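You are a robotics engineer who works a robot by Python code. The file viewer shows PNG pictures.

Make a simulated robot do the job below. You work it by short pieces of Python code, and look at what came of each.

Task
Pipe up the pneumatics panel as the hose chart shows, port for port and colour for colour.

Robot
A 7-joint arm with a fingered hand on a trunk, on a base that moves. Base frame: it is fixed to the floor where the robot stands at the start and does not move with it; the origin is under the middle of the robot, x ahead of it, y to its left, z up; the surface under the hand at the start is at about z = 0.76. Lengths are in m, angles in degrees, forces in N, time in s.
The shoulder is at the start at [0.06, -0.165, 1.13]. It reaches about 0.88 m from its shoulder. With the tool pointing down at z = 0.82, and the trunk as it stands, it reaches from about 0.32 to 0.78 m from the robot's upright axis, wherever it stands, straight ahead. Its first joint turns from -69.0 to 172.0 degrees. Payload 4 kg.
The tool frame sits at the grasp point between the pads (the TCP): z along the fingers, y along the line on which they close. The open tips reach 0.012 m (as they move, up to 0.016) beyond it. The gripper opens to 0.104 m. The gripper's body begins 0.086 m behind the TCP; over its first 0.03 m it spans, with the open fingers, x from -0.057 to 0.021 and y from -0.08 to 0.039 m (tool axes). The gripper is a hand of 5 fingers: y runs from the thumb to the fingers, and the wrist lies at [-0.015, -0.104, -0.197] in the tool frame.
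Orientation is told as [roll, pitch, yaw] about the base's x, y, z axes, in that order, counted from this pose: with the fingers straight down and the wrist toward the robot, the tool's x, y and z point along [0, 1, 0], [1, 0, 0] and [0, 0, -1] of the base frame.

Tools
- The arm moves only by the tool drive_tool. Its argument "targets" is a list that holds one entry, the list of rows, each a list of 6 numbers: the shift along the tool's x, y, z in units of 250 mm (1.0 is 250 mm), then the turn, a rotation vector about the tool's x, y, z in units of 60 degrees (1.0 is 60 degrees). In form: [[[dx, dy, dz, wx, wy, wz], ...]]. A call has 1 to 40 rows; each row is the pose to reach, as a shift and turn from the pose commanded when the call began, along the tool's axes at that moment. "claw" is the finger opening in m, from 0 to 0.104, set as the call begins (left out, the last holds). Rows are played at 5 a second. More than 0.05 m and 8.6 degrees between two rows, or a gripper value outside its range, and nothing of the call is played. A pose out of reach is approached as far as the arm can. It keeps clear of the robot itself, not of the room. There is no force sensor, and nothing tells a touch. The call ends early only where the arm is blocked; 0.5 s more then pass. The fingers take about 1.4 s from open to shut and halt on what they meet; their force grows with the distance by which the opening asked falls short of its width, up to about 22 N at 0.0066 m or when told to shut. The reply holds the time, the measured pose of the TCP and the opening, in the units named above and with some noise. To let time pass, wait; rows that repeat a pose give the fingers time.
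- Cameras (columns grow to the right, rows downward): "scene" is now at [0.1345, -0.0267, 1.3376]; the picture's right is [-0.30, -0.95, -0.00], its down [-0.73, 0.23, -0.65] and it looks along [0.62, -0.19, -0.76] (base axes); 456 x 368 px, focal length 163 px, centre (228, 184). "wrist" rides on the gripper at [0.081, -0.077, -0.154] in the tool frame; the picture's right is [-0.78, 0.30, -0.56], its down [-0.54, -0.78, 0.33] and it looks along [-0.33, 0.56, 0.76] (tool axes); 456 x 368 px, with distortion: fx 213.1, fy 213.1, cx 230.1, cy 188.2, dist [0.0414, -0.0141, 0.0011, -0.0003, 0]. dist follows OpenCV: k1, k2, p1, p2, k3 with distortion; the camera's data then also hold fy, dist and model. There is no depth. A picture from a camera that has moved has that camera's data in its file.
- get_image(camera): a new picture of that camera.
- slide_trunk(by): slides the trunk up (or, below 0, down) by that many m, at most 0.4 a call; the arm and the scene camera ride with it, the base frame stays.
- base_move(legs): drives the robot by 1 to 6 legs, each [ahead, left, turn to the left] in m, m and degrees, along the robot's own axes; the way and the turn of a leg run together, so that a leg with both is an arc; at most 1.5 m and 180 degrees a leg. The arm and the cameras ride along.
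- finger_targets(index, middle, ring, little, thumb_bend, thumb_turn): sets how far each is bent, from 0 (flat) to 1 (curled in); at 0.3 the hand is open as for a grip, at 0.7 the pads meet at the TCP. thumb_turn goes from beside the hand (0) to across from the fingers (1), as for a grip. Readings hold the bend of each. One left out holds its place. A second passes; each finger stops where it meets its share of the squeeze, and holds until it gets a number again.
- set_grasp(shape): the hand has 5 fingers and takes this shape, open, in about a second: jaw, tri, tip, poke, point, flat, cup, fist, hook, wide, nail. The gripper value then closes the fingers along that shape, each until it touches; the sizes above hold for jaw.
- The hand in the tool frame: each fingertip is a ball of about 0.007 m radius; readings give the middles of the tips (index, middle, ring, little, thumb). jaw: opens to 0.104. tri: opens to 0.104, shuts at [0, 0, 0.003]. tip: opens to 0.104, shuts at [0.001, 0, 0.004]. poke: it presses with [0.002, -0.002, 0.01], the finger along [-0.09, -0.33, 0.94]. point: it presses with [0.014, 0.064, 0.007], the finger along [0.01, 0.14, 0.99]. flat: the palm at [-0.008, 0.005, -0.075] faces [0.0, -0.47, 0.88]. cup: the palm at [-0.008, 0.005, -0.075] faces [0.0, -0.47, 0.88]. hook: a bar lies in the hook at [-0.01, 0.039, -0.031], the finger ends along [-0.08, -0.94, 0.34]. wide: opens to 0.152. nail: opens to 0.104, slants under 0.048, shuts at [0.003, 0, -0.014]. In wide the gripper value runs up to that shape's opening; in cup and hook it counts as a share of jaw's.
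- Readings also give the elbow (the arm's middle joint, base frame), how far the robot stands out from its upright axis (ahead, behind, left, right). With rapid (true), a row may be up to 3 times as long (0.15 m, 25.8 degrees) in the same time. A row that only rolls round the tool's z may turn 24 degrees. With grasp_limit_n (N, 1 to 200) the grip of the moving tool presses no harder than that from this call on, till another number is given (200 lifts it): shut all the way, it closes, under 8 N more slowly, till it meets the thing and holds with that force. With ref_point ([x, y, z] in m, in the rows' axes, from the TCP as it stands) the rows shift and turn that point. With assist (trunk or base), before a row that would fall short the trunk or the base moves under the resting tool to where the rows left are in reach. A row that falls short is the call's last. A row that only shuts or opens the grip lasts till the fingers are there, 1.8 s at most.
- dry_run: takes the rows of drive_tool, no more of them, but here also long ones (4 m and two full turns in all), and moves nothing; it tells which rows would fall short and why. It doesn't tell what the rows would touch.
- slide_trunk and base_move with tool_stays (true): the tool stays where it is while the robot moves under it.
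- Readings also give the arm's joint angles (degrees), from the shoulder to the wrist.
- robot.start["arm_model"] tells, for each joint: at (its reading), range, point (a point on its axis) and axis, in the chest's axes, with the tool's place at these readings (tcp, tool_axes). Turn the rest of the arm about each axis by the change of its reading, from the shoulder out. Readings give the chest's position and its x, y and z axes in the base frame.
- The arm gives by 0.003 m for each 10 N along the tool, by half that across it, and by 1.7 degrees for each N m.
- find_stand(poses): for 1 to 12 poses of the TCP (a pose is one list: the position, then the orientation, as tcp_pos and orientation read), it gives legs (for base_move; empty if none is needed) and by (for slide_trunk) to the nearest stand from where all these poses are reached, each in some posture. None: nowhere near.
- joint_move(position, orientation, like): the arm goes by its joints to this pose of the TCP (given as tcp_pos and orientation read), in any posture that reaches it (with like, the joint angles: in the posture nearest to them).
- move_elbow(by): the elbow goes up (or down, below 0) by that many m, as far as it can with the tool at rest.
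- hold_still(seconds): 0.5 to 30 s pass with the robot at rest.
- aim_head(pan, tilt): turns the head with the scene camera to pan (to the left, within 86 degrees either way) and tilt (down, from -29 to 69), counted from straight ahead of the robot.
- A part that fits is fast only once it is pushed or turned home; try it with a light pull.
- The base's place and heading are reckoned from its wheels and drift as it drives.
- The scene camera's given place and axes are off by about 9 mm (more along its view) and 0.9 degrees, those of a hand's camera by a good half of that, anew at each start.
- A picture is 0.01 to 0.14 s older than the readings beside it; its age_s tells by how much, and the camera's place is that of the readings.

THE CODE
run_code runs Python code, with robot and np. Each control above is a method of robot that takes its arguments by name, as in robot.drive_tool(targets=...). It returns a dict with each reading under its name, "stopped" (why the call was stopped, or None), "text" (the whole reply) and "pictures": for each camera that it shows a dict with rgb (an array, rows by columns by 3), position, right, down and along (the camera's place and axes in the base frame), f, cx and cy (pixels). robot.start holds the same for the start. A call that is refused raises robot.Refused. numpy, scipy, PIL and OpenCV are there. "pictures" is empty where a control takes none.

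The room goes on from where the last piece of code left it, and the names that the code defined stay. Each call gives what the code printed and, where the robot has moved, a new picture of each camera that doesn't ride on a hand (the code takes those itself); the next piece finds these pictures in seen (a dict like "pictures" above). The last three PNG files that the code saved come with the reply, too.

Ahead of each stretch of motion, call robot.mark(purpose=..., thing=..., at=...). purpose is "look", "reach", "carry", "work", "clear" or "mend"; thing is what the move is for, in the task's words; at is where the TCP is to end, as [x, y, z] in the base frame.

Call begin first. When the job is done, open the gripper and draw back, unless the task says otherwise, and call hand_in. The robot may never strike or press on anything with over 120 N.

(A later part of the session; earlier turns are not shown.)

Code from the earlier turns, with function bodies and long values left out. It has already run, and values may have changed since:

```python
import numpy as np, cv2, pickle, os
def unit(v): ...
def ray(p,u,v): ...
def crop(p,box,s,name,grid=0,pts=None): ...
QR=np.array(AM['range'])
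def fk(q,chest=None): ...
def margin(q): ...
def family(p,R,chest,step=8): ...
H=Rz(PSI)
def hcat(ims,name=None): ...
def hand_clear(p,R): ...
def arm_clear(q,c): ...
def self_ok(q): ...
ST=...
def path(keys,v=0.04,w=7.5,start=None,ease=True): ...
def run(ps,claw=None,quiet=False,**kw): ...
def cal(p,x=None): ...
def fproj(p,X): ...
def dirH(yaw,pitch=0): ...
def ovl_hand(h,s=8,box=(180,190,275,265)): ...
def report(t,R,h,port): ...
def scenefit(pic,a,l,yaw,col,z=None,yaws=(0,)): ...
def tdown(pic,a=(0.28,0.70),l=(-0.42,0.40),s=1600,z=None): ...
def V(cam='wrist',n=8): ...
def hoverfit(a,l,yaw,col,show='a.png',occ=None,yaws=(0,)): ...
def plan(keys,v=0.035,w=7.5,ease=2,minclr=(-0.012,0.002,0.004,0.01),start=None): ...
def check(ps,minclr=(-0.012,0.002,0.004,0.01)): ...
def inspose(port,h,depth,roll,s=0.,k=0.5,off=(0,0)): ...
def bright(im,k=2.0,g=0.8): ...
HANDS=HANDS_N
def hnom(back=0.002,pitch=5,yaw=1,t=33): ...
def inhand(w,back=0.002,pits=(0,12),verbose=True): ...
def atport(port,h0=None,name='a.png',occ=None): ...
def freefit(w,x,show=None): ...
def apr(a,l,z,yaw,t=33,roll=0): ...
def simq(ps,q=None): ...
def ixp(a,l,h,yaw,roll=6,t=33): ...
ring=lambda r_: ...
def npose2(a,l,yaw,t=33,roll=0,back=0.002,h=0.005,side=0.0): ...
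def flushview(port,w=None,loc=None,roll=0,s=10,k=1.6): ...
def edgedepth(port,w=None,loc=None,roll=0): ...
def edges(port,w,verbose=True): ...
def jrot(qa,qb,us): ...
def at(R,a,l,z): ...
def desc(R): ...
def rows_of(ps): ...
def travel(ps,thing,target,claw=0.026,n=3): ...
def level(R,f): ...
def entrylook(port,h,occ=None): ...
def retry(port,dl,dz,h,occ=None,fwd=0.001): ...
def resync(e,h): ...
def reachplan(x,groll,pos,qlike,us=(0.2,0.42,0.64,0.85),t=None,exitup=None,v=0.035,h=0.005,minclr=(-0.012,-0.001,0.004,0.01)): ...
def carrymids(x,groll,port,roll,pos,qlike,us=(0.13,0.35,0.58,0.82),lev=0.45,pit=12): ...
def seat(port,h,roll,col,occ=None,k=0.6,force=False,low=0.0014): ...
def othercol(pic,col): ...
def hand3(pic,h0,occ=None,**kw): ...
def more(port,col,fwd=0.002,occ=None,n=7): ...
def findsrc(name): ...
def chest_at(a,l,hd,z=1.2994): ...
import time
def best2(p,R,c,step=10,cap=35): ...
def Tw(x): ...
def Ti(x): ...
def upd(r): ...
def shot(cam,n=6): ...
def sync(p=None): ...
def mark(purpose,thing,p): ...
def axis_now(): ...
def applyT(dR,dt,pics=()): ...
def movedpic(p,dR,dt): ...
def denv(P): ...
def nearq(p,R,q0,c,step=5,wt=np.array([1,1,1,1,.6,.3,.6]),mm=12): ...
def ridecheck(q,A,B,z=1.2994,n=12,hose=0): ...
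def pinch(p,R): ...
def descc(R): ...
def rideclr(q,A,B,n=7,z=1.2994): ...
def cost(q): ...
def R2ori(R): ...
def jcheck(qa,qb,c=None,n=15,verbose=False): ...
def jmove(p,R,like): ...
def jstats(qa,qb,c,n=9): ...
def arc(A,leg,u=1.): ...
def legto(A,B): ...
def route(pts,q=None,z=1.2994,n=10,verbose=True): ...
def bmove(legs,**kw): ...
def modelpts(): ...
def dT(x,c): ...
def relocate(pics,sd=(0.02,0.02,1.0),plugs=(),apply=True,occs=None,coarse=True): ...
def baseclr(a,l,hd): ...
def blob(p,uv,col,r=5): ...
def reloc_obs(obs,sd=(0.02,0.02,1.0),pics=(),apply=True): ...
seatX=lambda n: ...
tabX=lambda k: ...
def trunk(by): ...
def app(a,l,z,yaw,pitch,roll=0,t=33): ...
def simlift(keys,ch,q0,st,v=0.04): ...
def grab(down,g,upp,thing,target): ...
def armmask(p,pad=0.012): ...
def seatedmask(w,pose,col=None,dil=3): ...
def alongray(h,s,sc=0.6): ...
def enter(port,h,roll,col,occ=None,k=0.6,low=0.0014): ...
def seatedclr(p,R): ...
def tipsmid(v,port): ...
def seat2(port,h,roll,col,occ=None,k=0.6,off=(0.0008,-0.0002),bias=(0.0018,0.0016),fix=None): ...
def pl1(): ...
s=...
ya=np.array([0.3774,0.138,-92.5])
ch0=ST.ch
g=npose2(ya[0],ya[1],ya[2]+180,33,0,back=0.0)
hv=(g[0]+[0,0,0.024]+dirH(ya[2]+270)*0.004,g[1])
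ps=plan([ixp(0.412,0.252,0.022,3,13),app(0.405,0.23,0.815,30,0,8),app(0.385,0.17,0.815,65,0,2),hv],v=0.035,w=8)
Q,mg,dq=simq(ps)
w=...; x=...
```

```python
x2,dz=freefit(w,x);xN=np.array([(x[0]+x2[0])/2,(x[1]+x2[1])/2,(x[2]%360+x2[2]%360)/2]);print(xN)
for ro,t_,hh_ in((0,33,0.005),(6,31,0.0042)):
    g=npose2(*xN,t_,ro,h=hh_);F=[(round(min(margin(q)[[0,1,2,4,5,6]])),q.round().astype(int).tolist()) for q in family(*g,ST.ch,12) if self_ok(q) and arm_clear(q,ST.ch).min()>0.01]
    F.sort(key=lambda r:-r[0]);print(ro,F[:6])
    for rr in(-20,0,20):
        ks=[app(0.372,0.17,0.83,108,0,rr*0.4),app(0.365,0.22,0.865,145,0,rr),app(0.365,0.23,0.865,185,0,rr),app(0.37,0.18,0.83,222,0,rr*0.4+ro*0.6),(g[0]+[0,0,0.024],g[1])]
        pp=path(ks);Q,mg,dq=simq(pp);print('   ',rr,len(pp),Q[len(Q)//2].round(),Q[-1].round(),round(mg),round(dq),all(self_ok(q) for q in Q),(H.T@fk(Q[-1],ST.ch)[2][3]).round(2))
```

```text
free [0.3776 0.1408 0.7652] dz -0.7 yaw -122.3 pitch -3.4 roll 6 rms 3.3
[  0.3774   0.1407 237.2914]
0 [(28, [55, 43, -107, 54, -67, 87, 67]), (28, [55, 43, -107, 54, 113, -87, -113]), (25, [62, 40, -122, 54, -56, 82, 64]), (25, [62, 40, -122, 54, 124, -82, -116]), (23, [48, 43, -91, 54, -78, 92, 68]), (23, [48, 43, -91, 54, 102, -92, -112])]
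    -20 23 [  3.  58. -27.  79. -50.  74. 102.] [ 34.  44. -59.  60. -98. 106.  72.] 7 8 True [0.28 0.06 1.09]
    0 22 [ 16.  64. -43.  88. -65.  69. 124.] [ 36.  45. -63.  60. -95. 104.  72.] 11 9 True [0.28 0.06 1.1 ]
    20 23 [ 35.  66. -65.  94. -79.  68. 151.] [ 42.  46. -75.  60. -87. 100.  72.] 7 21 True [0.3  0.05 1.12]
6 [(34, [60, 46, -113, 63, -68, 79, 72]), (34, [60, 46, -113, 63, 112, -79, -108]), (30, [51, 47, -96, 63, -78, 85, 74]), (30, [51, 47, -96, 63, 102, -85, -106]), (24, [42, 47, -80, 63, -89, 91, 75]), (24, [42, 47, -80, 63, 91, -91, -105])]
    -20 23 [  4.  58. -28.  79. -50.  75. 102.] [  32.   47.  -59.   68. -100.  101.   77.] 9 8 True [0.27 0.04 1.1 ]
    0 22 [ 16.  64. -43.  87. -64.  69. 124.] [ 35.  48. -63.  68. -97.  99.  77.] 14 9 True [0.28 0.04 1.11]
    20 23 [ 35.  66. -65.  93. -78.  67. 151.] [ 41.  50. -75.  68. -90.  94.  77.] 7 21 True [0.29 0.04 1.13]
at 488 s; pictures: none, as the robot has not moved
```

```python
def tri2(p1,u1,p2,u2):
    o1,o2=p1['position'],p2['position'];r1,r2=unit(ray(p1,*u1)),unit(ray(p2,*u2));A=np.c_[r1,-r2];t_=np.linalg.lstsq(A,o2-o1,rcond=None)[0]
    return (H.T@((o1+r1*t_[0]+o2+r2*t_[1])/2)).round(3),round(np.linalg.norm(o1+r1*t_[0]-o2-r2*t_[1]),3)
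s=V('scene');print('blue tip',tri2(cal(w),(417,146),cal(s),(296,220.5)))
LOOPS={'Y':[(0.60,0.075,1.05),(0.55,0.07,1.035),(0.50,0.058,0.97),(0.47,0.045,0.90),(0.52,0.03,0.91),(0.60,0.019,0.93)],
       'B1':[(0.60,0.063,0.93),(0.52,0.06,0.91),(0.44,0.04,0.83),(0.52,0.055,0.82),(0.60,0.061,0.835)],
       'R':[(0.60,-0.056,0.93),(0.52,-0.06,0.88),(0.46,-0.08,0.80),(0.60,-0.1,0.93),(0.52,-0.13,0.88),(0.47,-0.21,0.82),(0.53,-0.30,0.88),(0.6,-0.34,0.93)],
       'C2':[(0.60,-0.30,1.05),(0.53,-0.31,1.02),(0.47,-0.30,0.90),(0.53,-0.29,0.90),(0.6,-0.29,0.93)]}
def loopclr(pp,Q):
    out={}
    for n,L in LOOPS.items():
        L=np.array(L);X=np.vstack([a+(b-a)*np.linspace(0,1,6)[:,None] for a,b in zip(L[:-1],L[1:])]);best=(9,0)
        for i,((p,R),q) in enumerate(zip(pp,Q)):
            pts=fk(q,ST.ch)[2];el,wr=pts[3],pts[5];s_=np.linspace(0,1,7)[:,None]
            P_=np.vstack([HANDS[:,:3]@R.T+p,el+(wr-el)*s_])@H;rad=np.r_[HANDS[:,3],[.062,.05,.04,.038,.04,.045,.058]]
            d=(np.linalg.norm(P_[:,None]-X[None],axis=2)-rad[:,None]).min()
            if d<best[0]:best=(round(float(d),3),i)
        if best[0]<0.05:out[n]=best
    return out
g=npose2(*xN,32,3,h=0.0046);hv=(g[0]+[0,0,0.024]+dirH(xN[2]+90)*0.003,g[1])
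ks=[app(0.368,0.18,0.825,106,0,0),app(0.35,0.25,0.85,145,0,0),app(0.35,0.26,0.85,185,0,0),app(0.366,0.19,0.82,222,0,2),hv]
pp=plan(ks,v=0.035,w=8);Q,mg,dq=simq(pp);print(Q[::4].round(),loopclr(pp,Q))
keysU=[app(0.372,0.19,0.825,222,0,2),app(0.37,0.255,0.88,185,4),app(0.40,0.285,0.96,145,14),app(0.47,0.295,1.06,110,32),app(0.53,0.30,1.17,85,52),app(0.55,0.30,1.30,70,70)]
Q2=simlift(keysU,ST.ch,Q[-1],(g[0]+[0,0,0.014],g[1]));print(loopclr(path(keysU,v=0.04,start=(g[0]+[0,0,0.014],g[1]),ease=2),Q2))
```

```text
blue tip (array([0.431, 0.029, 0.842]), np.float64(0.007))
rows 22 hand [0.022 0.058 0.328 0.263] [21 21  0 21] arm [0.119 0.056 0.326 0.261] [ 0 21  0 21] margin 16.0 q [ 39.  47. -69.  64. -92.  99.  74.] elbow [0.29 0.05 1.11]
[[-40.  63. -10. 100. -25.   2. 121.]
 [ -9.  77. -40. 103. -37.  17. 128.]
 [ 13.  69. -51.  95. -59.  47. 131.]
 [ 28.  57. -56.  85. -69.  76. 119.]
 [ 37.  50. -64.  72. -82.  96.  94.]
 [ 39.  47. -69.  64. -92.  99.  74.]] {'Y': (0.04, 10), 'B1': (0.044, 0)}
[[ 38.  47. -68.  64. -90.  99.  78.]
 [ 37.  51. -61.  73. -78.  96. 101.]
 [ 32.  55. -55.  80. -68.  85. 119.]
 [ 26.  63. -50.  89. -59.  71. 135.]
 [ 21.  70. -45.  97. -50.  56. 149.]
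 [ 16.  77. -41. 102. -37.  40. 158.]
 [  9.  81. -33. 108. -18.  25. 158.]
 [ -4.  78. -13. 114.   5.   8. 150.]
 [ -2.  66.   0. 123.  10. -12. 151.]
 [  5.  60.   1. 126.   9. -21. 152.]]
[  5.  60.   1. 126.   9. -21. 152.] 29 margin 12 dq 9 arm [0.122 0.055 0.325 0.259] hand [0.025 0.057 0.377 0.252] True
{'Y': (0.036, 9)}
at 488 s; pictures: scene
```

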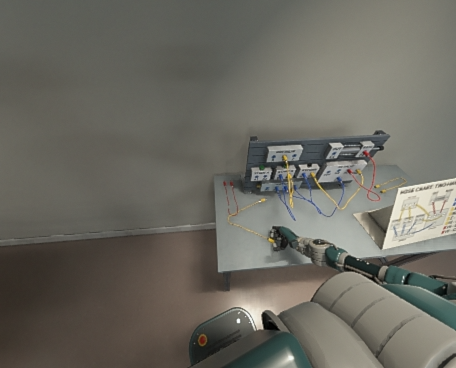

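```python
mark('reach','near plug of the left yellow hose',g[0]);run(pp)
x=hoverfit(*xN,'y',yaws=(0,-8,8));w=ST.views['W%d'%ST.n];x2,dz=freefit(w,x)
```

```text
t 493.1 tcpH [0.3767 0.1364 0.778 ] err mm [-1.4  0.8  1.5] deg [ 0.17 -0.11 -0.04] open 0.0265 q [ 37.  48. -67.  65. -93. 100.  75.] elbowH [0.3   0.047 1.114] chest [0.0879, 0.3589, 1.2995] stopped None
   tips [0.0021, 0.0198, -0.0143] [0.0011, -0.0214, -0.0151] arm clr [0.124 0.058 0.355 0.263]
hover fit [  0.377    0.1401 236.2447  -2.1978] rms 2.5
free [0.3776 0.1394 0.7685] dz 2.6 yaw -122.8 pitch 4.5 roll -3 rms 2.3
at 493 s; pictures: scene, a.png
```

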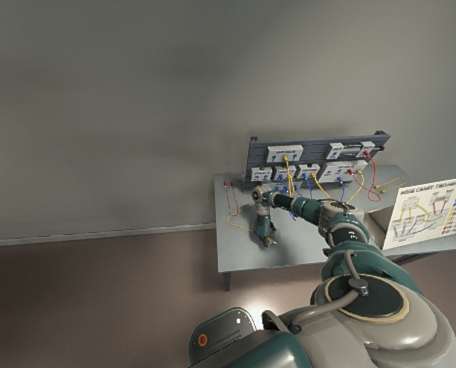

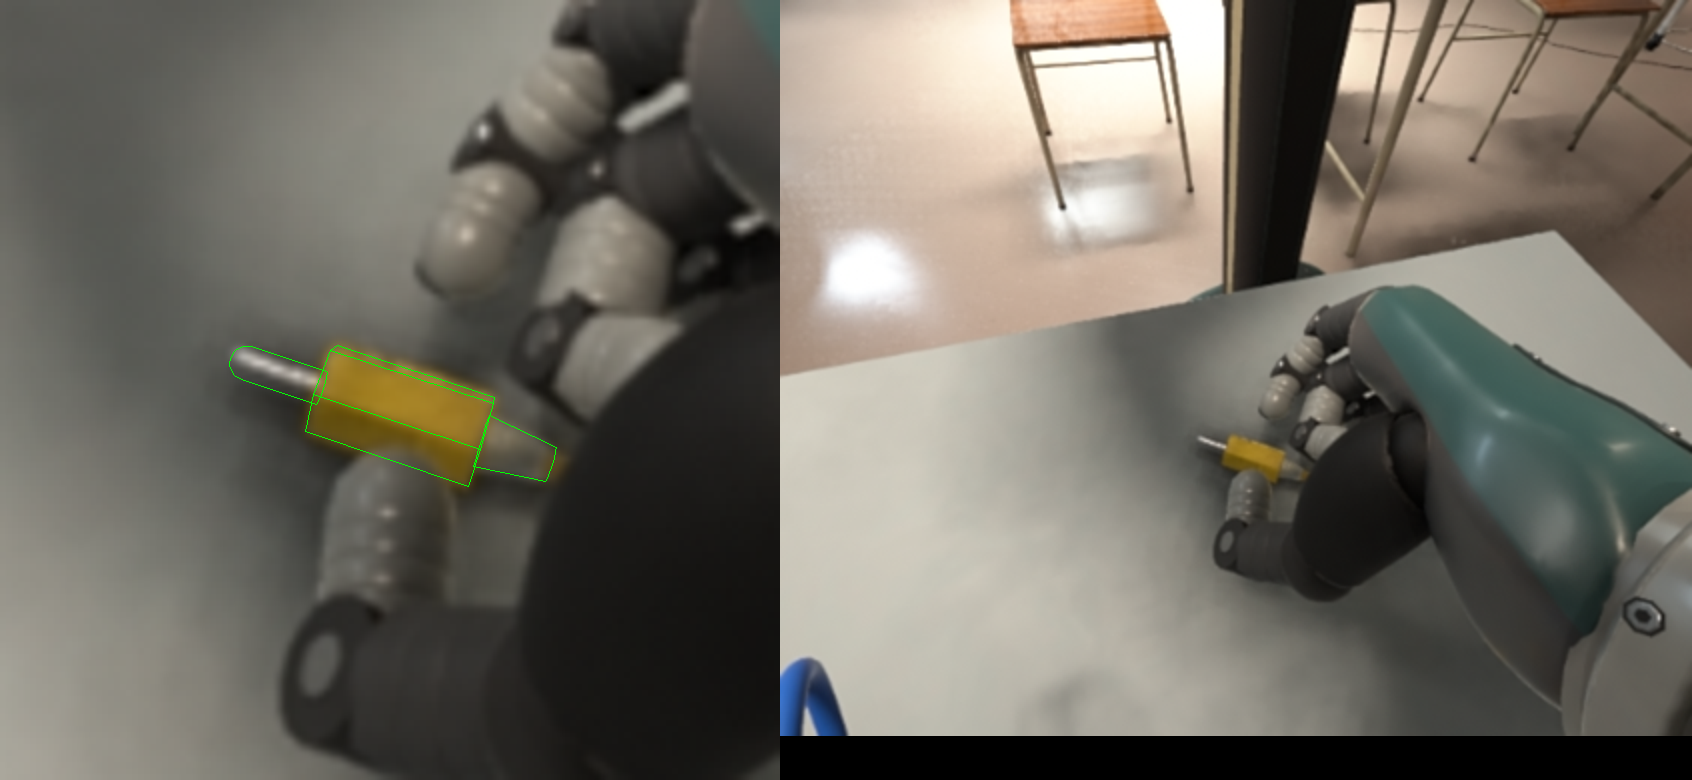

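```python
xN=np.array([0.3772,0.1401,236.8])
g=npose2(*xN,32,2,h=0.005);down=path([(g[0]+[0,0,0.009],g[1]),g],v=0.009,ease=1);upp=[(g[0]+[0,0,z],g[1]) for z in(0.006,0.014)]
check(down+upp)
keysU=[app(0.372,0.19,0.825,222,0,2),app(0.37,0.255,0.88,185,4),app(0.40,0.285,0.96,145,14),app(0.47,0.295,1.06,112,30),app(0.53,0.30,1.17,92,48),app(0.545,0.30,1.30,82,62)]
Q2=simlift(keysU,ST.ch,ST.qend,upp[-1])
hn=hnom(0.003,12,0);end=inspose('V14',hn,-0.010,8,0,0.6)
keysD=[app(0.46,0.22,1.31,75,66),app(0.37,0.09,1.27,66,68),app(0.375,0.03,1.17,58,55),app(0.44,-0.07,1.08,38,32),app(0.53,-0.165,0.985,14,8),end]
Q3=simlift(keysD,ST.ch,Q2[-1],keysU[-1],v=0.033);pp=path(keysD,v=0.033,start=keysU[-1],ease=2);print(loopclr(pp,Q3),seatedclr(*inspose('V14',hn,0.016,8,1,1)))
```

```text
rows 7 hand [-0.001  0.058  0.424  0.263] [4 2 6 2] arm [0.095 0.056 0.357 0.261] [4 4 0 4] margin 15.0 q [ 37.  46. -67.  61. -93.  99.  73.] elbow [0.29 0.05 1.1 ]
[[ 37.  47. -66.  64. -91. 100.  78.]
 [ 35.  51. -58.  74. -79.  96. 102.]
 [ 30.  55. -52.  80. -69.  86. 119.]
 [ 24.  62. -47.  89. -60.  72. 135.]
 [ 19.  70. -42.  97. -51.  56. 149.]
 [ 13.  77. -37. 103. -39.  40. 159.]
 [  8.  81. -30. 107. -22.  26. 163.]
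 [  1.  81. -15. 113.  -3.  11. 162.]
 [ -1.  81.  -1. 120.   6.  -1. 166.]
 [  0.  81.  -0. 120.   7.  -3. 167.]]
[  0.  81.  -0. 120.   7.  -3. 167.] 28 margin 5 dq 9 arm [0.122 0.055 0.327 0.26 ] hand [0.025 0.057 0.38  0.248] True
[[-17.  80.  17. 123.   7.  -4. 168.]
 [-61.  65.  62. 134.  13.  -1. 163.]
 [-66.  45.  71. 138.   1.  11. 172.]
 [-66.  32.  68. 131.  -6.  24. 172.]
 [-66.  30.  62. 123. -20.  25. 172.]
 [-66.  37.  61. 118. -26.  11. 172.]
 [-66.  44.  56. 111.  45. -15.  96.]
 [-45.  49.  46. 100.  27. -39. 102.]
 [-19.  64.  18.  78.  28. -52. 111.]
 [  5.  63.  -1.  62.  32. -56. 105.]]
[  5.  63.  -1.  62.  32. -56. 105.] 29 margin -131 dq 56 arm [0.273 0.083 0.174 0.286] hand [0.159 0.026 0.109 0.226] True
{'R': (0.044, 26), 'C2': (0.047, 27)} {}
at 493 s; pictures: scene
```

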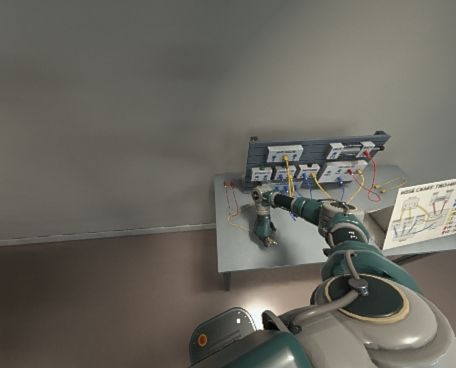

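```python
def simall(keys,q0,st,v=0.04):
    pp=path(keys,v=v,start=st,ease=2);Q,mg,dq=simq(pp,q0.copy());return pp,Q,mg,dq
q0=ST.qend.copy();res=[]
for (y3,p3,y4,p4,y5,p5,y6,p6) in[(145,14,110,32,80,50,58,68),(140,10,100,22,68,42,48,65),(140,8,95,15,60,35,40,62),(135,12,90,28,55,48,35,68)]:
  for ro in(0,-15,15):
    kU=[app(0.372,0.19,0.825,222,0,2),app(0.37,0.255,0.88,185,4,ro*0.4),app(0.41,0.285,0.96,y3,p3,ro),app(0.48,0.295,1.06,y4,p4,ro),app(0.54,0.30,1.17,y5,p5,ro*0.6),app(0.555,0.30,1.30,y6,p6)]
    pU,QU,m1,d1=simall(kU,q0,upp[-1])
    for yd,pd in((45,62),(58,55)):
        kD=[app(0.47,0.21,1.31,(y6+yd)/2,66),app(0.385,0.08,1.26,yd,pd),app(0.385,0.02,1.16,yd-6,pd-16),app(0.445,-0.075,1.075,yd*0.55,25),app(0.53,-0.165,0.985,12,6),end]
        pD,QD,m2,d2=simall(kD,QU[-1],kU[-1],0.033)
        print((y3,y4,y5,y6),ro,yd,QU[-1].round(),round(m1),round(d1),'|',round(m2),round(d2),QD[:,3].max().round(),QD[-1].round())
```

```text
(145, 110, 80, 58) 0 45 [ 10.  60.  -6. 131.  -6. -39. 161.] 9 9 | -53 19 144.0 [  6.  57.  10.  62.  25. -60.  98.]
(145, 110, 80, 58) 0 58 [ 10.  60.  -6. 131.  -6. -39. 161.] 9 9 | -195 57 144.0 [  5.  62.   1.  62.  31. -57. 104.]
(145, 110, 80, 58) -15 45 [  9.  50.   0. 131.   4. -39. 144.] 15 9 | -53 16 144.0 [  6.  57.  10.  62.  25. -60.  98.]
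(145, 110, 80, 58) -15 58 [  9.  50.   0. 131.   4. -39. 144.] 15 9 | -195 57 144.0 [  5.  62.   1.  62.  31. -57. 104.]
(145, 110, 80, 58) 15 45 [ 48.  82. -56. 131. 156.  46.  18.] -5 53 | -106 39 144.0 [-66. 133. -25.  64. 164.   0.  88.]
(145, 110, 80, 58) 15 58 [ 48.  82. -56. 131. 156.  46.  18.] -5 53 | -106 42 144.0 [-66. 133. -25.  64. 164.   0.  88.]
(140, 100, 68, 48) 0 45 [ 24.  67. -24. 134. -12. -58. 171.] -29 43 | -70 22 144.0 [  6.  57.  10.  62.  25. -60.  98.]
(140, 100, 68, 48) 0 58 [ 24.  67. -24. 134. -12. -58. 171.] -29 43 | -195 58 144.0 [  5.  62.   1.  62.  31. -57. 104.]
(140, 100, 68, 48) -15 45 [ 14.  46.  -5. 134.  -5. -55. 143.] 15 9 | -69 17 144.0 [  6.  57.  10.  62.  25. -60.  98.]
(140, 100, 68, 48) -15 58 [ 14.  46.  -5. 134.  -5. -55. 143.] 15 9 | -195 58 144.0 [  5.  62.   1.  62.  31. -57. 104.]
(140, 100, 68, 48) 15 45 [ 22.  65. -22. 134. -12. -58. 168.] -687 199 | -70 22 144.0 [  6.  57.  10.  62.  25. -60.  98.]
(140, 100, 68, 48) 15 58 [ 22.  65. -22. 134. -12. -58. 168.] -687 199 | -195 58 144.0 [  5.  62.   1.  62.  31. -57. 104.]
(140, 95, 60, 40) 0 45 [ 137.  -23.  147.  137. -164.   78.  129.] -473 131 | -349 18 144.0 [  71.   18.  107.   84. -164.   47.  172.]
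(140, 95, 60, 40) 0 58 [ 137.  -23.  147.  137. -164.   78.  129.] -473 131 | -520 20 144.0 [  71.   18.  107.   84. -164.   47.  172.]
(140, 95, 60, 40) -15 45 [ 20.  45. -12. 136. -12. -68. 143.] 15 10 | -85 21 144.0 [  6.  57.  10.  62.  25. -60.  98.]
(140, 95, 60, 40) -15 58 [ 20.  45. -12. 136. -12. -68. 143.] 15 10 | -195 57 144.0 [  5.  62.   1.  62.  31. -57. 104.]
(140, 95, 60, 40) 15 45 [ 137.  -23.  147.  137. -164.   78.  129.] -576 141 | -349 18 144.0 [  71.   18.  107.   84. -164.   47.  172.]
(140, 95, 60, 40) 15 58 [ 137.  -23.  147.  137. -164.   78.  129.] -576 141 | -520 20 144.0 [  71.   18.  107.   84. -164.   47.  172.]
(135, 90, 55, 35) 0 45 [ 24.  48. -23. 134. -25. -72. 158.] 1 13 | -93 25 144.0 [  6.  57.  10.  62.  25. -60.  98.]
(135, 90, 55, 35) 0 58 [ 24.  48. -23. 134. -25. -72. 158.] 1 13 | -195 57 144.0 [  5.  62.   1.  62.  31. -57. 104.]
(135, 90, 55, 35) -15 45 [ 16.  24.  -5. 134. -23. -61. 131.] 15 9 | -92 17 144.0 [  6.  56.  11.  62.  24. -60.  97.]
(135, 90, 55, 35) -15 58 [ 16.  24.  -5. 134. -23. -61. 131.] 15 9 | -195 57 144.0 [  5.  62.   1.  62.  31. -57. 104.]
(135, 90, 55, 35) 15 45 [ 25.  51. -25. 134. -24. -73. 160.] -494 83 | -93 25 144.0 [  6.  57.  10.  62.  25. -60.  98.]
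(135, 90, 55, 35) 15 58 [ 25.  51. -25. 134. -24. -73. 160.] -494 83 | -195 57 144.0 [  5.  62.   1.  62.  31. -57. 104.]
at 493 s; pictures: none, as the robot has not moved
```

```python
def qmarg(Q):
    m=np.minimum(Q-QR[:,0],QR[:,1]-Q);m[:,3]=(144-Q[:,3])*2;return m.min()
def build(v):
    kU=[app(0.372,0.19,0.825,222,0,2),app(0.37,0.255,0.88,185,4,v[0]*0.4),app(0.41,0.285,0.96,v[1],v[2],v[0]),app(0.48,0.295,1.06,v[3],v[4],v[5]),app(0.54,0.30,1.17,v[6],v[7],v[8]),app(0.555,0.30,1.30,v[9],v[10],v[11])]
    kD=[app(0.47,0.20,1.31,v[12],v[13],v[14]),app(0.385,0.07,1.255,v[15],v[16],v[17]),app(0.385,0.01,1.155,v[18],v[19],v[17]*0.5),app(0.445,-0.08,1.07,v[20],v[21]),app(0.53,-0.165,0.985,12,6,4),end]
    return kU,kD
def evalv(v):
    kU,kD=build(v);pU,QU,m1,d1=simall(kU,q0,upp[-1]);pD,QD,m2,d2=simall(kD,QU[-1],kU[-1],0.033)
    return min(qmarg(QU[3:]),qmarg(QD),m1+3,m2+3,18)-0.25*max(0,max(d1,d2)-10)-0.08*(len(pU)+len(pD)),QU,QD
v=np.array([-15,138,12,95,28,-18,62,50,-12,45,72,0,45,82,0,45,85,0,42,68,28,38.]);best=evalv(v);rng=np.random.default_rng(0);t0=time.time();print(best[0])
while time.time()-t0<40:
    u=v+rng.normal(0,5,len(v))*(rng.random(len(v))<0.35);u[[2,4,7,10,13,16,19,21]]=np.clip(u[[2,4,7,10,13,16,19,21]],[5,20,42,62,66,66,45,20],[25,45,70,88,90,90,80,50]);r_=evalv(u)
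    if r_[0]>best[0]:best=r_;v=u
print(best[0],v.round());print(best[1][::4].round());print(best[2][::4].round())
kU,kD=build(v)
for k_,q_,st_,vv in((kU,q0,upp[-1],0.04),(kD,best[1][-1],kU[-1],0.033)):
    pp,Q,m,d=simall(k_,q_,st_,vv);print(len(pp),loopclr(pp,Q),np.min([hand_clear(*p_) for p_ in pp],0).round(3),np.min([arm_clear(q,ST.ch) for q in Q],0).round(3),all(self_ok(q) for q in Q))
```

```text
-57.35150108644066
12.61074270228535 [ -8. 148.  21.  72.  40.  -4.  80.  56. -21.  36.  86.  19.  62.  87.  10.  57.  90.  -5.  19.  75.  -3.  27.]
[[ 37.  47. -66.  64. -91. 100.  78.]
 [ 33.  52. -56.  75. -75.  93. 107.]
 [ 25.  59. -47.  84. -59.  78. 125.]
 [ 17.  65. -40.  89. -42.  63. 139.]
 [ -3.  75. -28. 103. -20.  33. 139.]
 [-30.  69.  -2. 120.  -1.   0. 130.]
 [-18.  48.   2. 126.  -6. -19. 129.]
 [ -1.  33.   5. 124.  -7. -18. 133.]
 [  8.  22.   6. 127.  -7. -25. 137.]]
[[  5.  27.   8. 128.  -1. -23. 139.]
 [-32.  46.  38. 132.  20.   3. 151.]
 [-48.  25.  51. 135.  17.  14. 148.]
 [-37.   5.  49. 133.   6.   4. 131.]
 [-30.  -1.  50. 134.  -5. -21. 120.]
 [-25.  16.  47. 132.  -6. -60. 112.]
 [-26.  39.  46. 104.  19. -59.  95.]
 [ -0.  54.  19.  68.  24. -60.  94.]]
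34 {'Y': (0.011, 11)} [0.025 0.057 0.36  0.257] [0.122 0.055 0.328 0.259] True
32 {'R': (0.044, 29), 'C2': (0.047, 30)} [0.159 0.026 0.107 0.226] [0.202 0.083 0.172 0.286] False
at 493 s; pictures: none, as the robot has not moved
```

```python
endZ=inspose('Z',hn,-0.010,24,0,0.6)
kU=[app(0.372,0.19,0.825,222,0,2),app(0.37,0.255,0.88,185,4,-8),app(0.41,0.285,0.96,145,14,-18),app(0.48,0.295,1.06,110,32,-20),app(0.54,0.30,1.17,82,50,-12),app(0.555,0.30,1.30,64,66,-4)]
kD=[app(0.50,0.28,1.245,62,64,-4),app(0.495,0.19,1.175,50,45,0),app(0.515,0.09,1.135,28,22,10),app(0.562,0.035,1.095,8,4,20),endZ]
pU,QU,m1,d1=simall(kU,q0,upp[-1]);pD,QD,m2,d2=simall(kD,QU[-1],kU[-1],0.033)
for pp,Q in((pU,QU),(pD,QD)):
    print(Q[::4].round(),Q[-1].round());print(len(pp),round(qmarg(Q)),loopclr(pp,Q),np.min([hand_clear(*p_) for p_ in pp],0).round(3),np.min([arm_clear(q,ST.ch) for q in Q],0).round(3),all(self_ok(q) for q in Q))
print(seatedclr(*inspose('Z',hn,0.016,24,1,1)))
print(robot.dry_run(targets=[rows_of(down[-2:]+upp+pU)])['text'][:100])
```

```text
[[ 37.  47. -66.  64. -91. 100.  78.]
 [ 33.  51. -56.  74. -73.  94. 105.]
 [ 22.  59. -45.  83. -55.  77. 118.]
 [  8.  68. -35.  93. -36.  54. 124.]
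 [-10.  72. -18. 105. -12.  29. 123.]
 [-15.  66.  -3. 116.   3.   3. 128.]
 [  0.  54.   2. 128.   9. -28. 137.]
 [  8.  51.   2. 130.   9. -36. 139.]] [  8.  51.   2. 130.   9. -36. 139.]
29 15 {'Y': (0.012, 9)} [0.025 0.057 0.359 0.253] [0.122 0.055 0.33  0.259] True
[[  4.  50.   4. 132.   7. -35. 139.]
 [-26.  48.  22. 138.   3. -32. 137.]
 [-50.  59.  46. 136.  22. -47. 132.]
 [-51.  74.  50. 122.  43. -69. 135.]
 [-55.  97.  40.  98.  64. -64. 144.]] [-55.  97.  40.  97.  65. -64. 144.]
19 11 {'Y': (0.017, 18)} [0.272 0.011 0.318 0.227] [0.272 0.143 0.354 0.287] True
{'Y': (8, 11.6)}
every row is in reach
fingertips at the last pose, as now bent (base frame): [[0.652, 0.108, 1.3], [
at 493 s; pictures: scene
```

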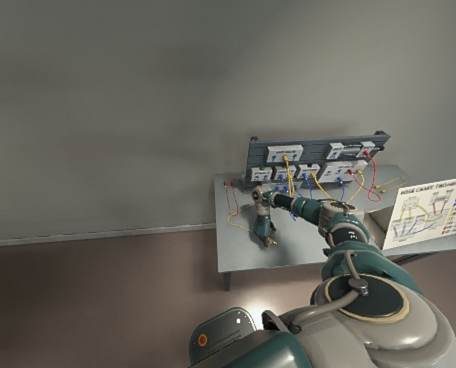

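```python
ok=grab(down,g,upp,'left yellow hose to Z',endZ[0])
if ok:
    ps=path(kU,v=0.036,w=7.5,ease=2,start=upp[-1]);run(ps,claw=0.0,grasp_limit_n=18)
    w=V();s=V('scene');h=inhand(w)
    hcat([ovl_hand(h,6,(160,170,280,275)),crop(w,(0,0,456,368),1.7,None)],'a.png');crop(s,(150,60,370,290),4,'b.png')
```

```text
closed to 0.0115
lifted 0.0111
t 503.7 tcpH [0.5653 0.3131 1.3002] err mm [ 2.9  0.7 -0.1] deg [-0.37  0.47 -0.02] open 0.0085 q [  8.  53.   1. 130.   8. -36. 142.] elbowH [ 0.209 -0.01   1.104] chest [0.0869, 0.359, 1.3008] stopped None
   tips [0.0033, 0.0105, -0.0149] [0.0019, -0.0142, -0.0148] arm clr [0.287 0.255 0.345 0.406]
in hand: c mm [ 2.8 -0.1 -2.8] yaw,pitch,roll [  2.7  11.  -24.1] ray shift -0.1 rms 3.1 tip [30.4  2.8  3.4] px [206.1 211.5]
at 504 s; pictures: scene, a.png, b.png
```

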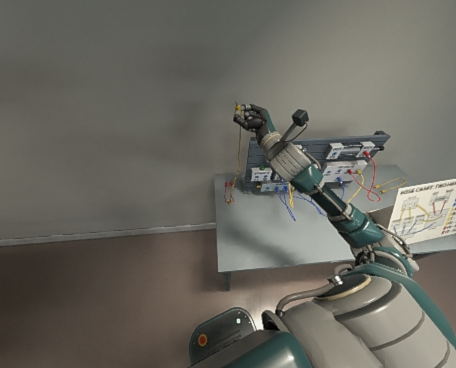

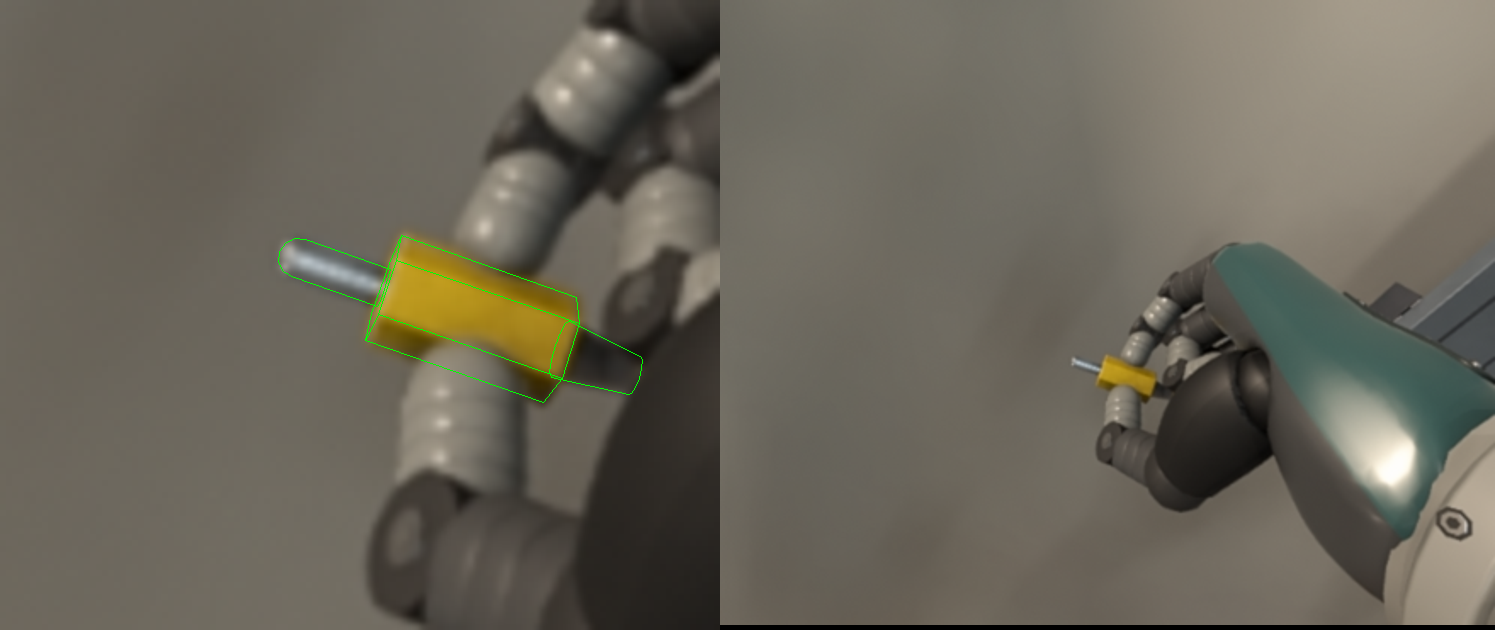

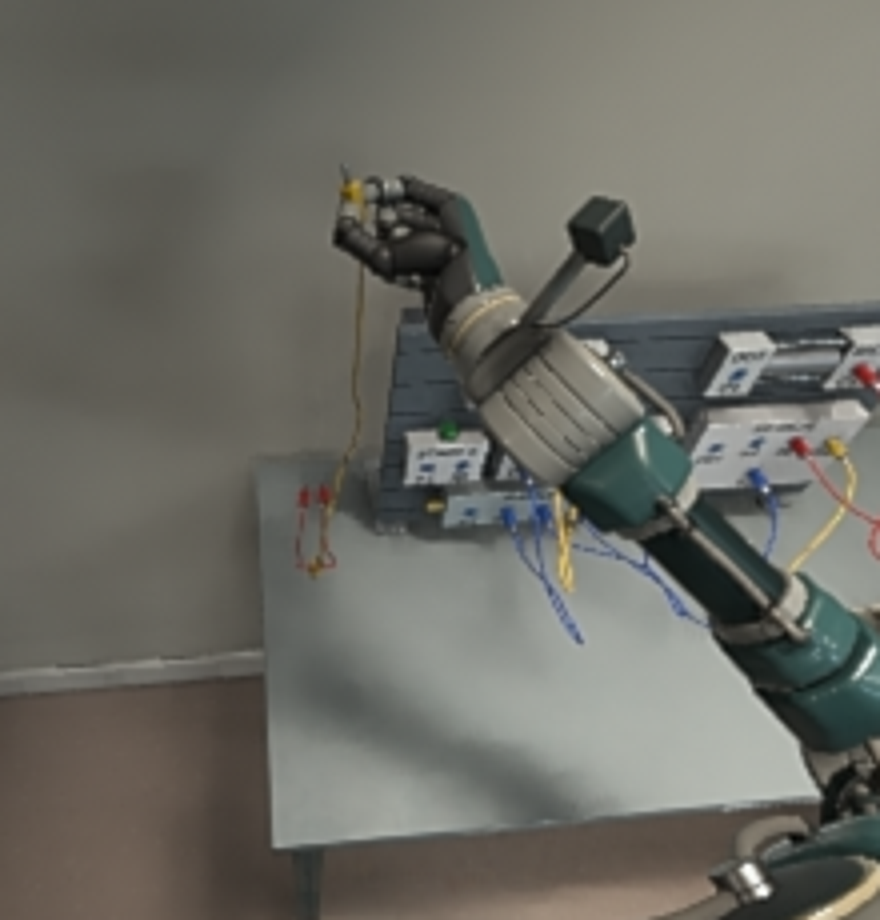

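```python
ims=[]
for i in range(3):
    s_=V('scene',3);ims.append(bright(crop(s_,(212,170,252,215),12,None,grid=10),1.5))
hcat(ims,'a.png');ps_=cal(s_);P_=pinch(ST.p,ST.R);print(P_,fproj(ps_,np.array([H@[P_[0],P_[1],z] for z in(0.9,0.85,0.8,0.766)])).round(1))
```

```text
[0.5579 0.3007 1.3001] [[234.1 194.3]
 [233.8 200.4]
 [233.5 205.9]
 [233.3 209.4]]
at 507 s; pictures: a.png
```

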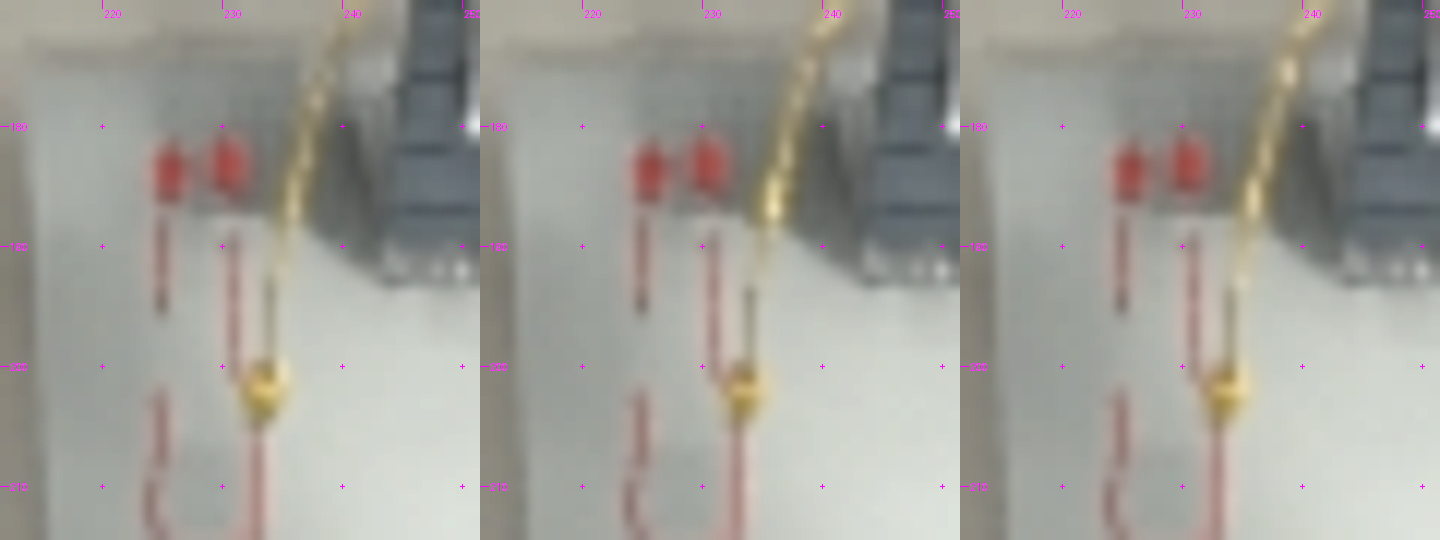

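```python
sync();endZ=inspose('Z',h,-0.010,24,0,0.6)
for kD in([app(0.49,0.275,1.26,60,68,-4),app(0.485,0.19,1.175,48,48,0),app(0.51,0.09,1.135,26,24,8),app(0.562,0.035,1.095,8,4,18),endZ],
          [app(0.49,0.275,1.26,56,70,-10),app(0.485,0.19,1.175,42,50,-12),app(0.51,0.09,1.135,20,24,-2),app(0.562,0.035,1.095,5,4,14),endZ],
          [app(0.49,0.275,1.26,64,66,-16),app(0.485,0.19,1.175,50,44,-20),app(0.51,0.09,1.135,26,20,-8),app(0.562,0.035,1.095,8,2,12),endZ]):
    pD,Q,m2,d2=simall(kD,ST.q,(ST.cp,ST.cR),0.033);print(Q[::4].round(),Q[-1].round());print(len(pD),round(qmarg(Q)),loopclr(pD,Q),all(self_ok(q) for q in Q))
```

```text
[[  4.  51.   4. 132.   5. -36. 142.]
 [-25.  43.  20. 140.  -3. -31. 141.]
 [-47.  55.  40. 138.  11. -45. 137.]
 [-49.  70.  47. 127.  34. -68. 136.]
 [-50.  95.  37. 101.  61. -66. 145.]] [-53.  98.  36.  97.  65. -63. 145.]
20 7 {'Y': (0.019, 18)} True
[[  4.  49.   3. 133.   2. -37. 142.]
 [-17.  30.  11. 142. -25. -40. 138.]
 [-27.  42.  22. 142. -10. -61. 130.]
 [-16.  56.  23. 129.  15. -87. 125.]
 [  9.  60.   7. 101.  36. -94. 123.]] [ 12.  59.   4.  97.  37. -93. 121.]
20 4 {'Y': (0.019, 18)} True
[[  4.  50.   3. 133.   3. -37. 142.]
 [-20.  35.  13. 142. -22. -39. 135.]
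 [-31.  47.  24. 141.  -9. -61. 126.]
 [-19.  61.  24. 128.  18. -86. 123.]
 [  8.  65.   3. 101.  40. -91. 126.]] [ 12.  63.   1.  97.  41. -90. 125.]
20 4 {'Y': (0.019, 18)} True
at 507 s; pictures: none, as the robot has not moved
```

```python
kD=[app(0.505,0.25,1.265,66,66,-14),app(0.505,0.175,1.18,52,45,-18),app(0.53,0.085,1.135,27,20,-6),app(0.567,0.035,1.095,8,2,13),endZ]
ps=plan(kD,v=0.033,w=7.5);Q,mg,dq=simq(ps);print(Q[::4].round(),Q[:,3].max(),loopclr(ps,Q))
if ST.ok and Q[:,3].max()<141:
    mark('carry','left yellow hose to Z',endZ[0]);run(ps)
    s=V('scene');tdown(s,(0.26,0.86),(-0.1,0.42),1500).save('b.png');h=atport('Z',h);print(tipsmid(ST.w,'Z'))
```

```text
rows 20 hand [0.273 0.013 0.317 0.227] [19 19 19 19] arm [0.278 0.144 0.335 0.286] [ 1 19 19 19] margin 6.0 q [ 13.  71.  -8.  97.  48. -84. 131.] elbow [ 0.21 -0.07  1.2 ]
[[  3.  52.   5. 132.   5. -35. 142.]
 [-22.  41.  20. 137. -11. -33. 136.]
 [-32.  51.  28. 137.  -3. -56. 128.]
 [-22.  67.  24. 126.  22. -81. 128.]
 [  9.  75.  -6. 101.  48. -84. 133.]] 137.6346372434294 {'Y': (0.019, 18)}
t 511.2 tcpH [0.6052 0.0314 1.0375] err mm [0.6 0.3 1.3] deg [-0.11  0.01 -0.23] open 0.0072 q [ 12.  69.  -5.  98.  47. -87. 130.] elbowH [ 0.222 -0.057  1.184] chest [0.0879, 0.3577, 1.2988] stopped None
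   tips [0.0033, 0.0104, -0.0135] [0.0036, -0.0134, -0.0148] arm clr [0.365 0.146 0.331 0.287]
in hand: c mm [ 2.2 -0.1 -3.6] yaw,pitch,roll [ -0.8  11.9 -21.7] ray shift 0.5 rms 4.4 tip [31.   0.7  2.9] px [206.4 209.4]
loc {'X': 0.2, 'Z': 0.3, 'C1': 0.1, 'A1': 0.2, 'A2': 0.3, 'V14': 0.1, 'V4': 0.3, 'P1': 9.3} camdata-loc [-0.4 -0.9 -0.4]
tip-port (in,left,up) mm [-10.   -0.4  -2. ] yaw,pitch [-4.6  6.2]
(array([-39.8,   0.5,  -1.6]), 'hand yaw,pitch,roll', array([ 0.9, -4.3, 24. ]))
at 511 s; pictures: scene, b.png, a.png
```

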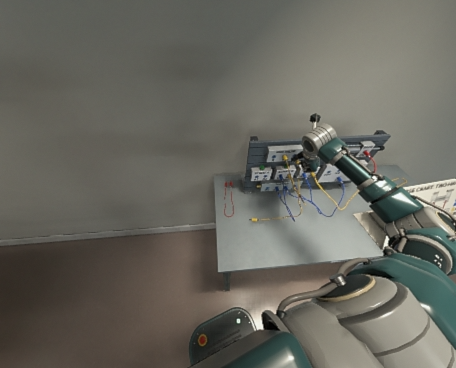

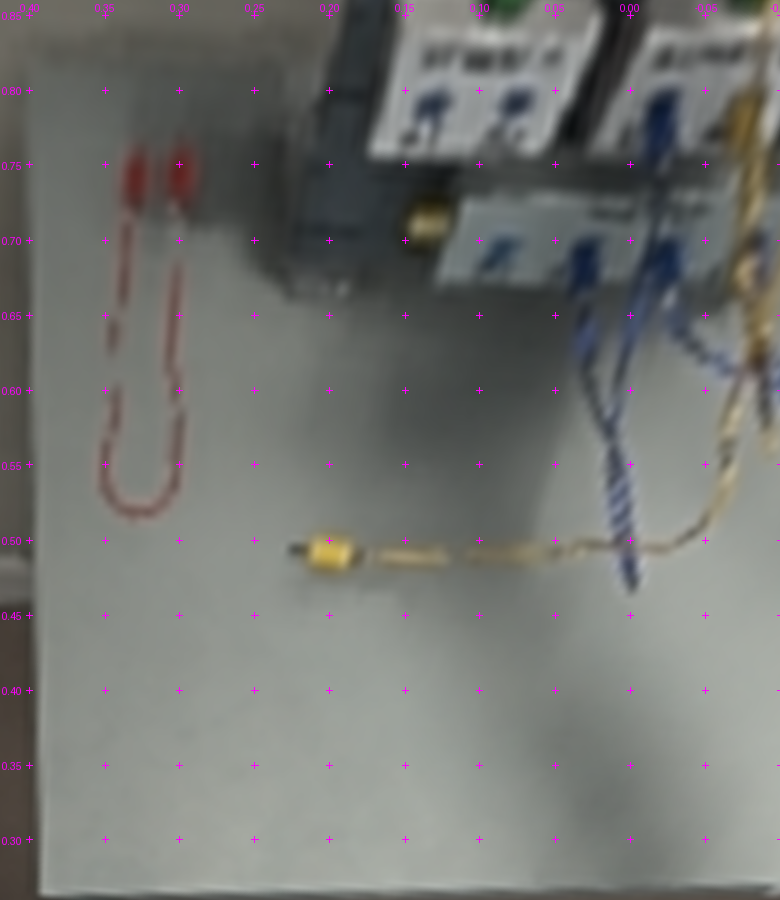

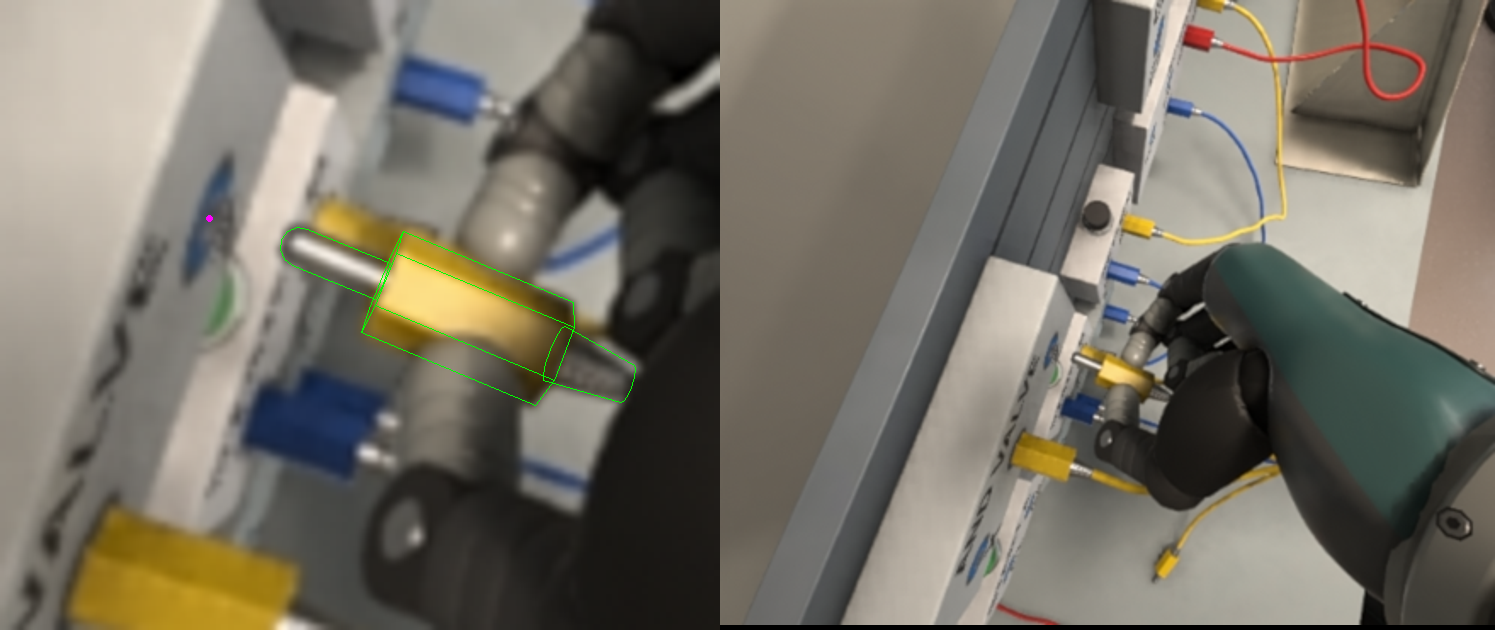

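```python
w=ST.w;oc=seatedmask(w,w['pose'],'y',dil=2)
for pit in(4,14):
    h0=hnom(0.002,pit);h0['x'][5]=-22;hh=hand3(w,h0,occ=oc,upsd=0.001,up0=0.0005)
h=hand3(w,h,occ=oc,upsd=0.002,up0=-0.002);report(*w['pose'],h,'Z')
bright(ovl_hand(h,9,(185,180,275,255)),1.2).save('a.png')
```

```text
in hand: c mm [ 2.1 -0.1 -3.5] yaw,pitch,roll [ -0.7  12.1 -22.7] ray shift 0.2 rms 3.5 tip [30.8  0.7  3. ] px [206.6 209.5]
in hand: c mm [ 2.1 -0.2 -3.5] yaw,pitch,roll [ -1.1  11.  -22.8] ray shift 0.1 rms 3.6 tip [30.9  0.5  2.5] px [206.6 209.5]
in hand: c mm [ 2.1 -0.2 -3.6] yaw,pitch,roll [ -0.9  11.4 -22.5] ray shift 0.0 rms 3.4 tip [30.9  0.6  2.6] px [206.6 209.6]
tip-port (in,left,up) mm [-10.2  -0.3  -2.3] yaw,pitch [-4.5  5.7]
at 511 s; pictures: a.png
```

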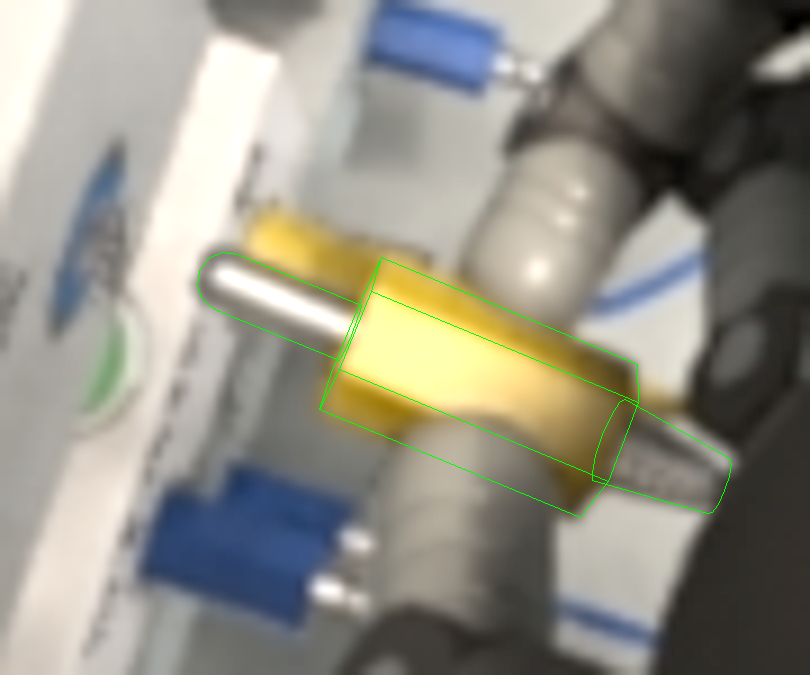

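```python
ST.cp,ST.cR=w['pose'];ST.bias=None
ok=seat2('Z',h,24,'y',occ=None,off=(0.0006,-0.0004),fix=True);print(ok)
if ST.xs is not None and ST.ee[0]>0.0018:edges('Z',ST.w);edges('Y',ST.w);flushview('Z',roll=ST.xs[4]).save('b.png')
```

```text
tip-port (in,left,up) mm [-10.2  -0.3  -2.3] yaw,pitch [-4.5  5.7]
rows 2 hand [0.273 0.011 0.318 0.223] [0 1 0 1] arm [0.363 0.142 0.33  0.283] [1 1 1 1] margin 29.0 q [ 14.  69.  -6.  96.  47. -85. 128.] elbow [ 0.21 -0.06  1.18]
loc {'X': 0.2, 'Z': 0.2, 'C1': 0.2, 'A1': 0.1, 'A2': 0.6, 'V14': 0.2, 'V4': 0.5, 'P1': 10.1} camdata-loc [-0.5 -0.8 -1. ]
tip-port (in,left,up) mm [-4.6  0.5  0.8] yaw,pitch [-3.   6.2]
(array([-34.3,   0.6,   1.2]), 'hand yaw,pitch,roll', array([ 2.4, -3.9, 24.1]))
rows 6 hand [0.274 0.01  0.319 0.214] [0 4 0 4] arm [0.357 0.136 0.328 0.274] [4 4 4 4] margin 29.0 q [ 17.  68.  -8.  94.  46. -86. 127.] elbow [ 0.22 -0.06  1.18]
in hand: c mm [ 1.4 -0.2 -1.9] yaw,pitch,roll [ -1.4   9.7 -24.6] ray shift 0.2 rms 3.8 tip [30.3  0.8  3.9] px [207.2 209.2]
loc {'X': 0.7, 'C1': 0.1, 'A1': 0.2, 'A2': 0.2, 'V14': 0.5, 'V4': 1.2, 'P1': 9.2} camdata-loc [-1.   0.2  0.1]
tip-port (in,left,up) mm [3.7 0.6 0.4] yaw,pitch [-3.2  4.4]
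(array([-25.5,   1.5,   0.1]), 'hand yaw,pitch,roll', array([ 2. , -3.8, 24.2])) cmd-loc [ 0.3 -0.5  0.6]
rows 16 hand [0.272 0.003 0.32  0.207] [ 5 15  0 14] arm [0.347 0.127 0.326 0.266] [15 14 15 15] margin 31.0 q [ 20.  65.  -9.  92.  41. -84. 129.] elbow [ 0.22 -0.05  1.17]
loc {'X': 0.1, 'C1': 0.1, 'A1': 10.5, 'A2': 0.8, 'V14': 0.2, 'V4': 0.8} camdata-loc [-0.   0.2 -0.5]
Z depth mm 15.0 side -0.1 yaw,pitch,roll [-0.6 -1.5 -0.8] rms 3.8
tips rel plug centre (ahead,left,up) mm [-0.4 -1.4  2.2]
overshoot 7.2
loc {'X': 1.0, 'C1': 0.2, 'A1': 0.1, 'A2': 0.4, 'V14': 0.4, 'V4': 1.1} camdata-loc [-0.4 -0.2 -0.8]
Z depth mm 15.1 side 0.2 yaw,pitch,roll [-0.5 -1.2 -0.8] rms 3.8
tips rel plug centre (ahead,left,up) mm [-0.9 -0.8  2.8]
pull load mm 3.4
True
Z W213 front, rear (chroma), front (luma) (np.float64(0.8), np.float64(-26.1), np.float64(-0.3))
Y W213 front, rear (chroma), front (luma) (np.float64(0.1), np.float64(-25.7), np.float64(-0.2))
at 519 s; pictures: scene, a.png, b.png
```

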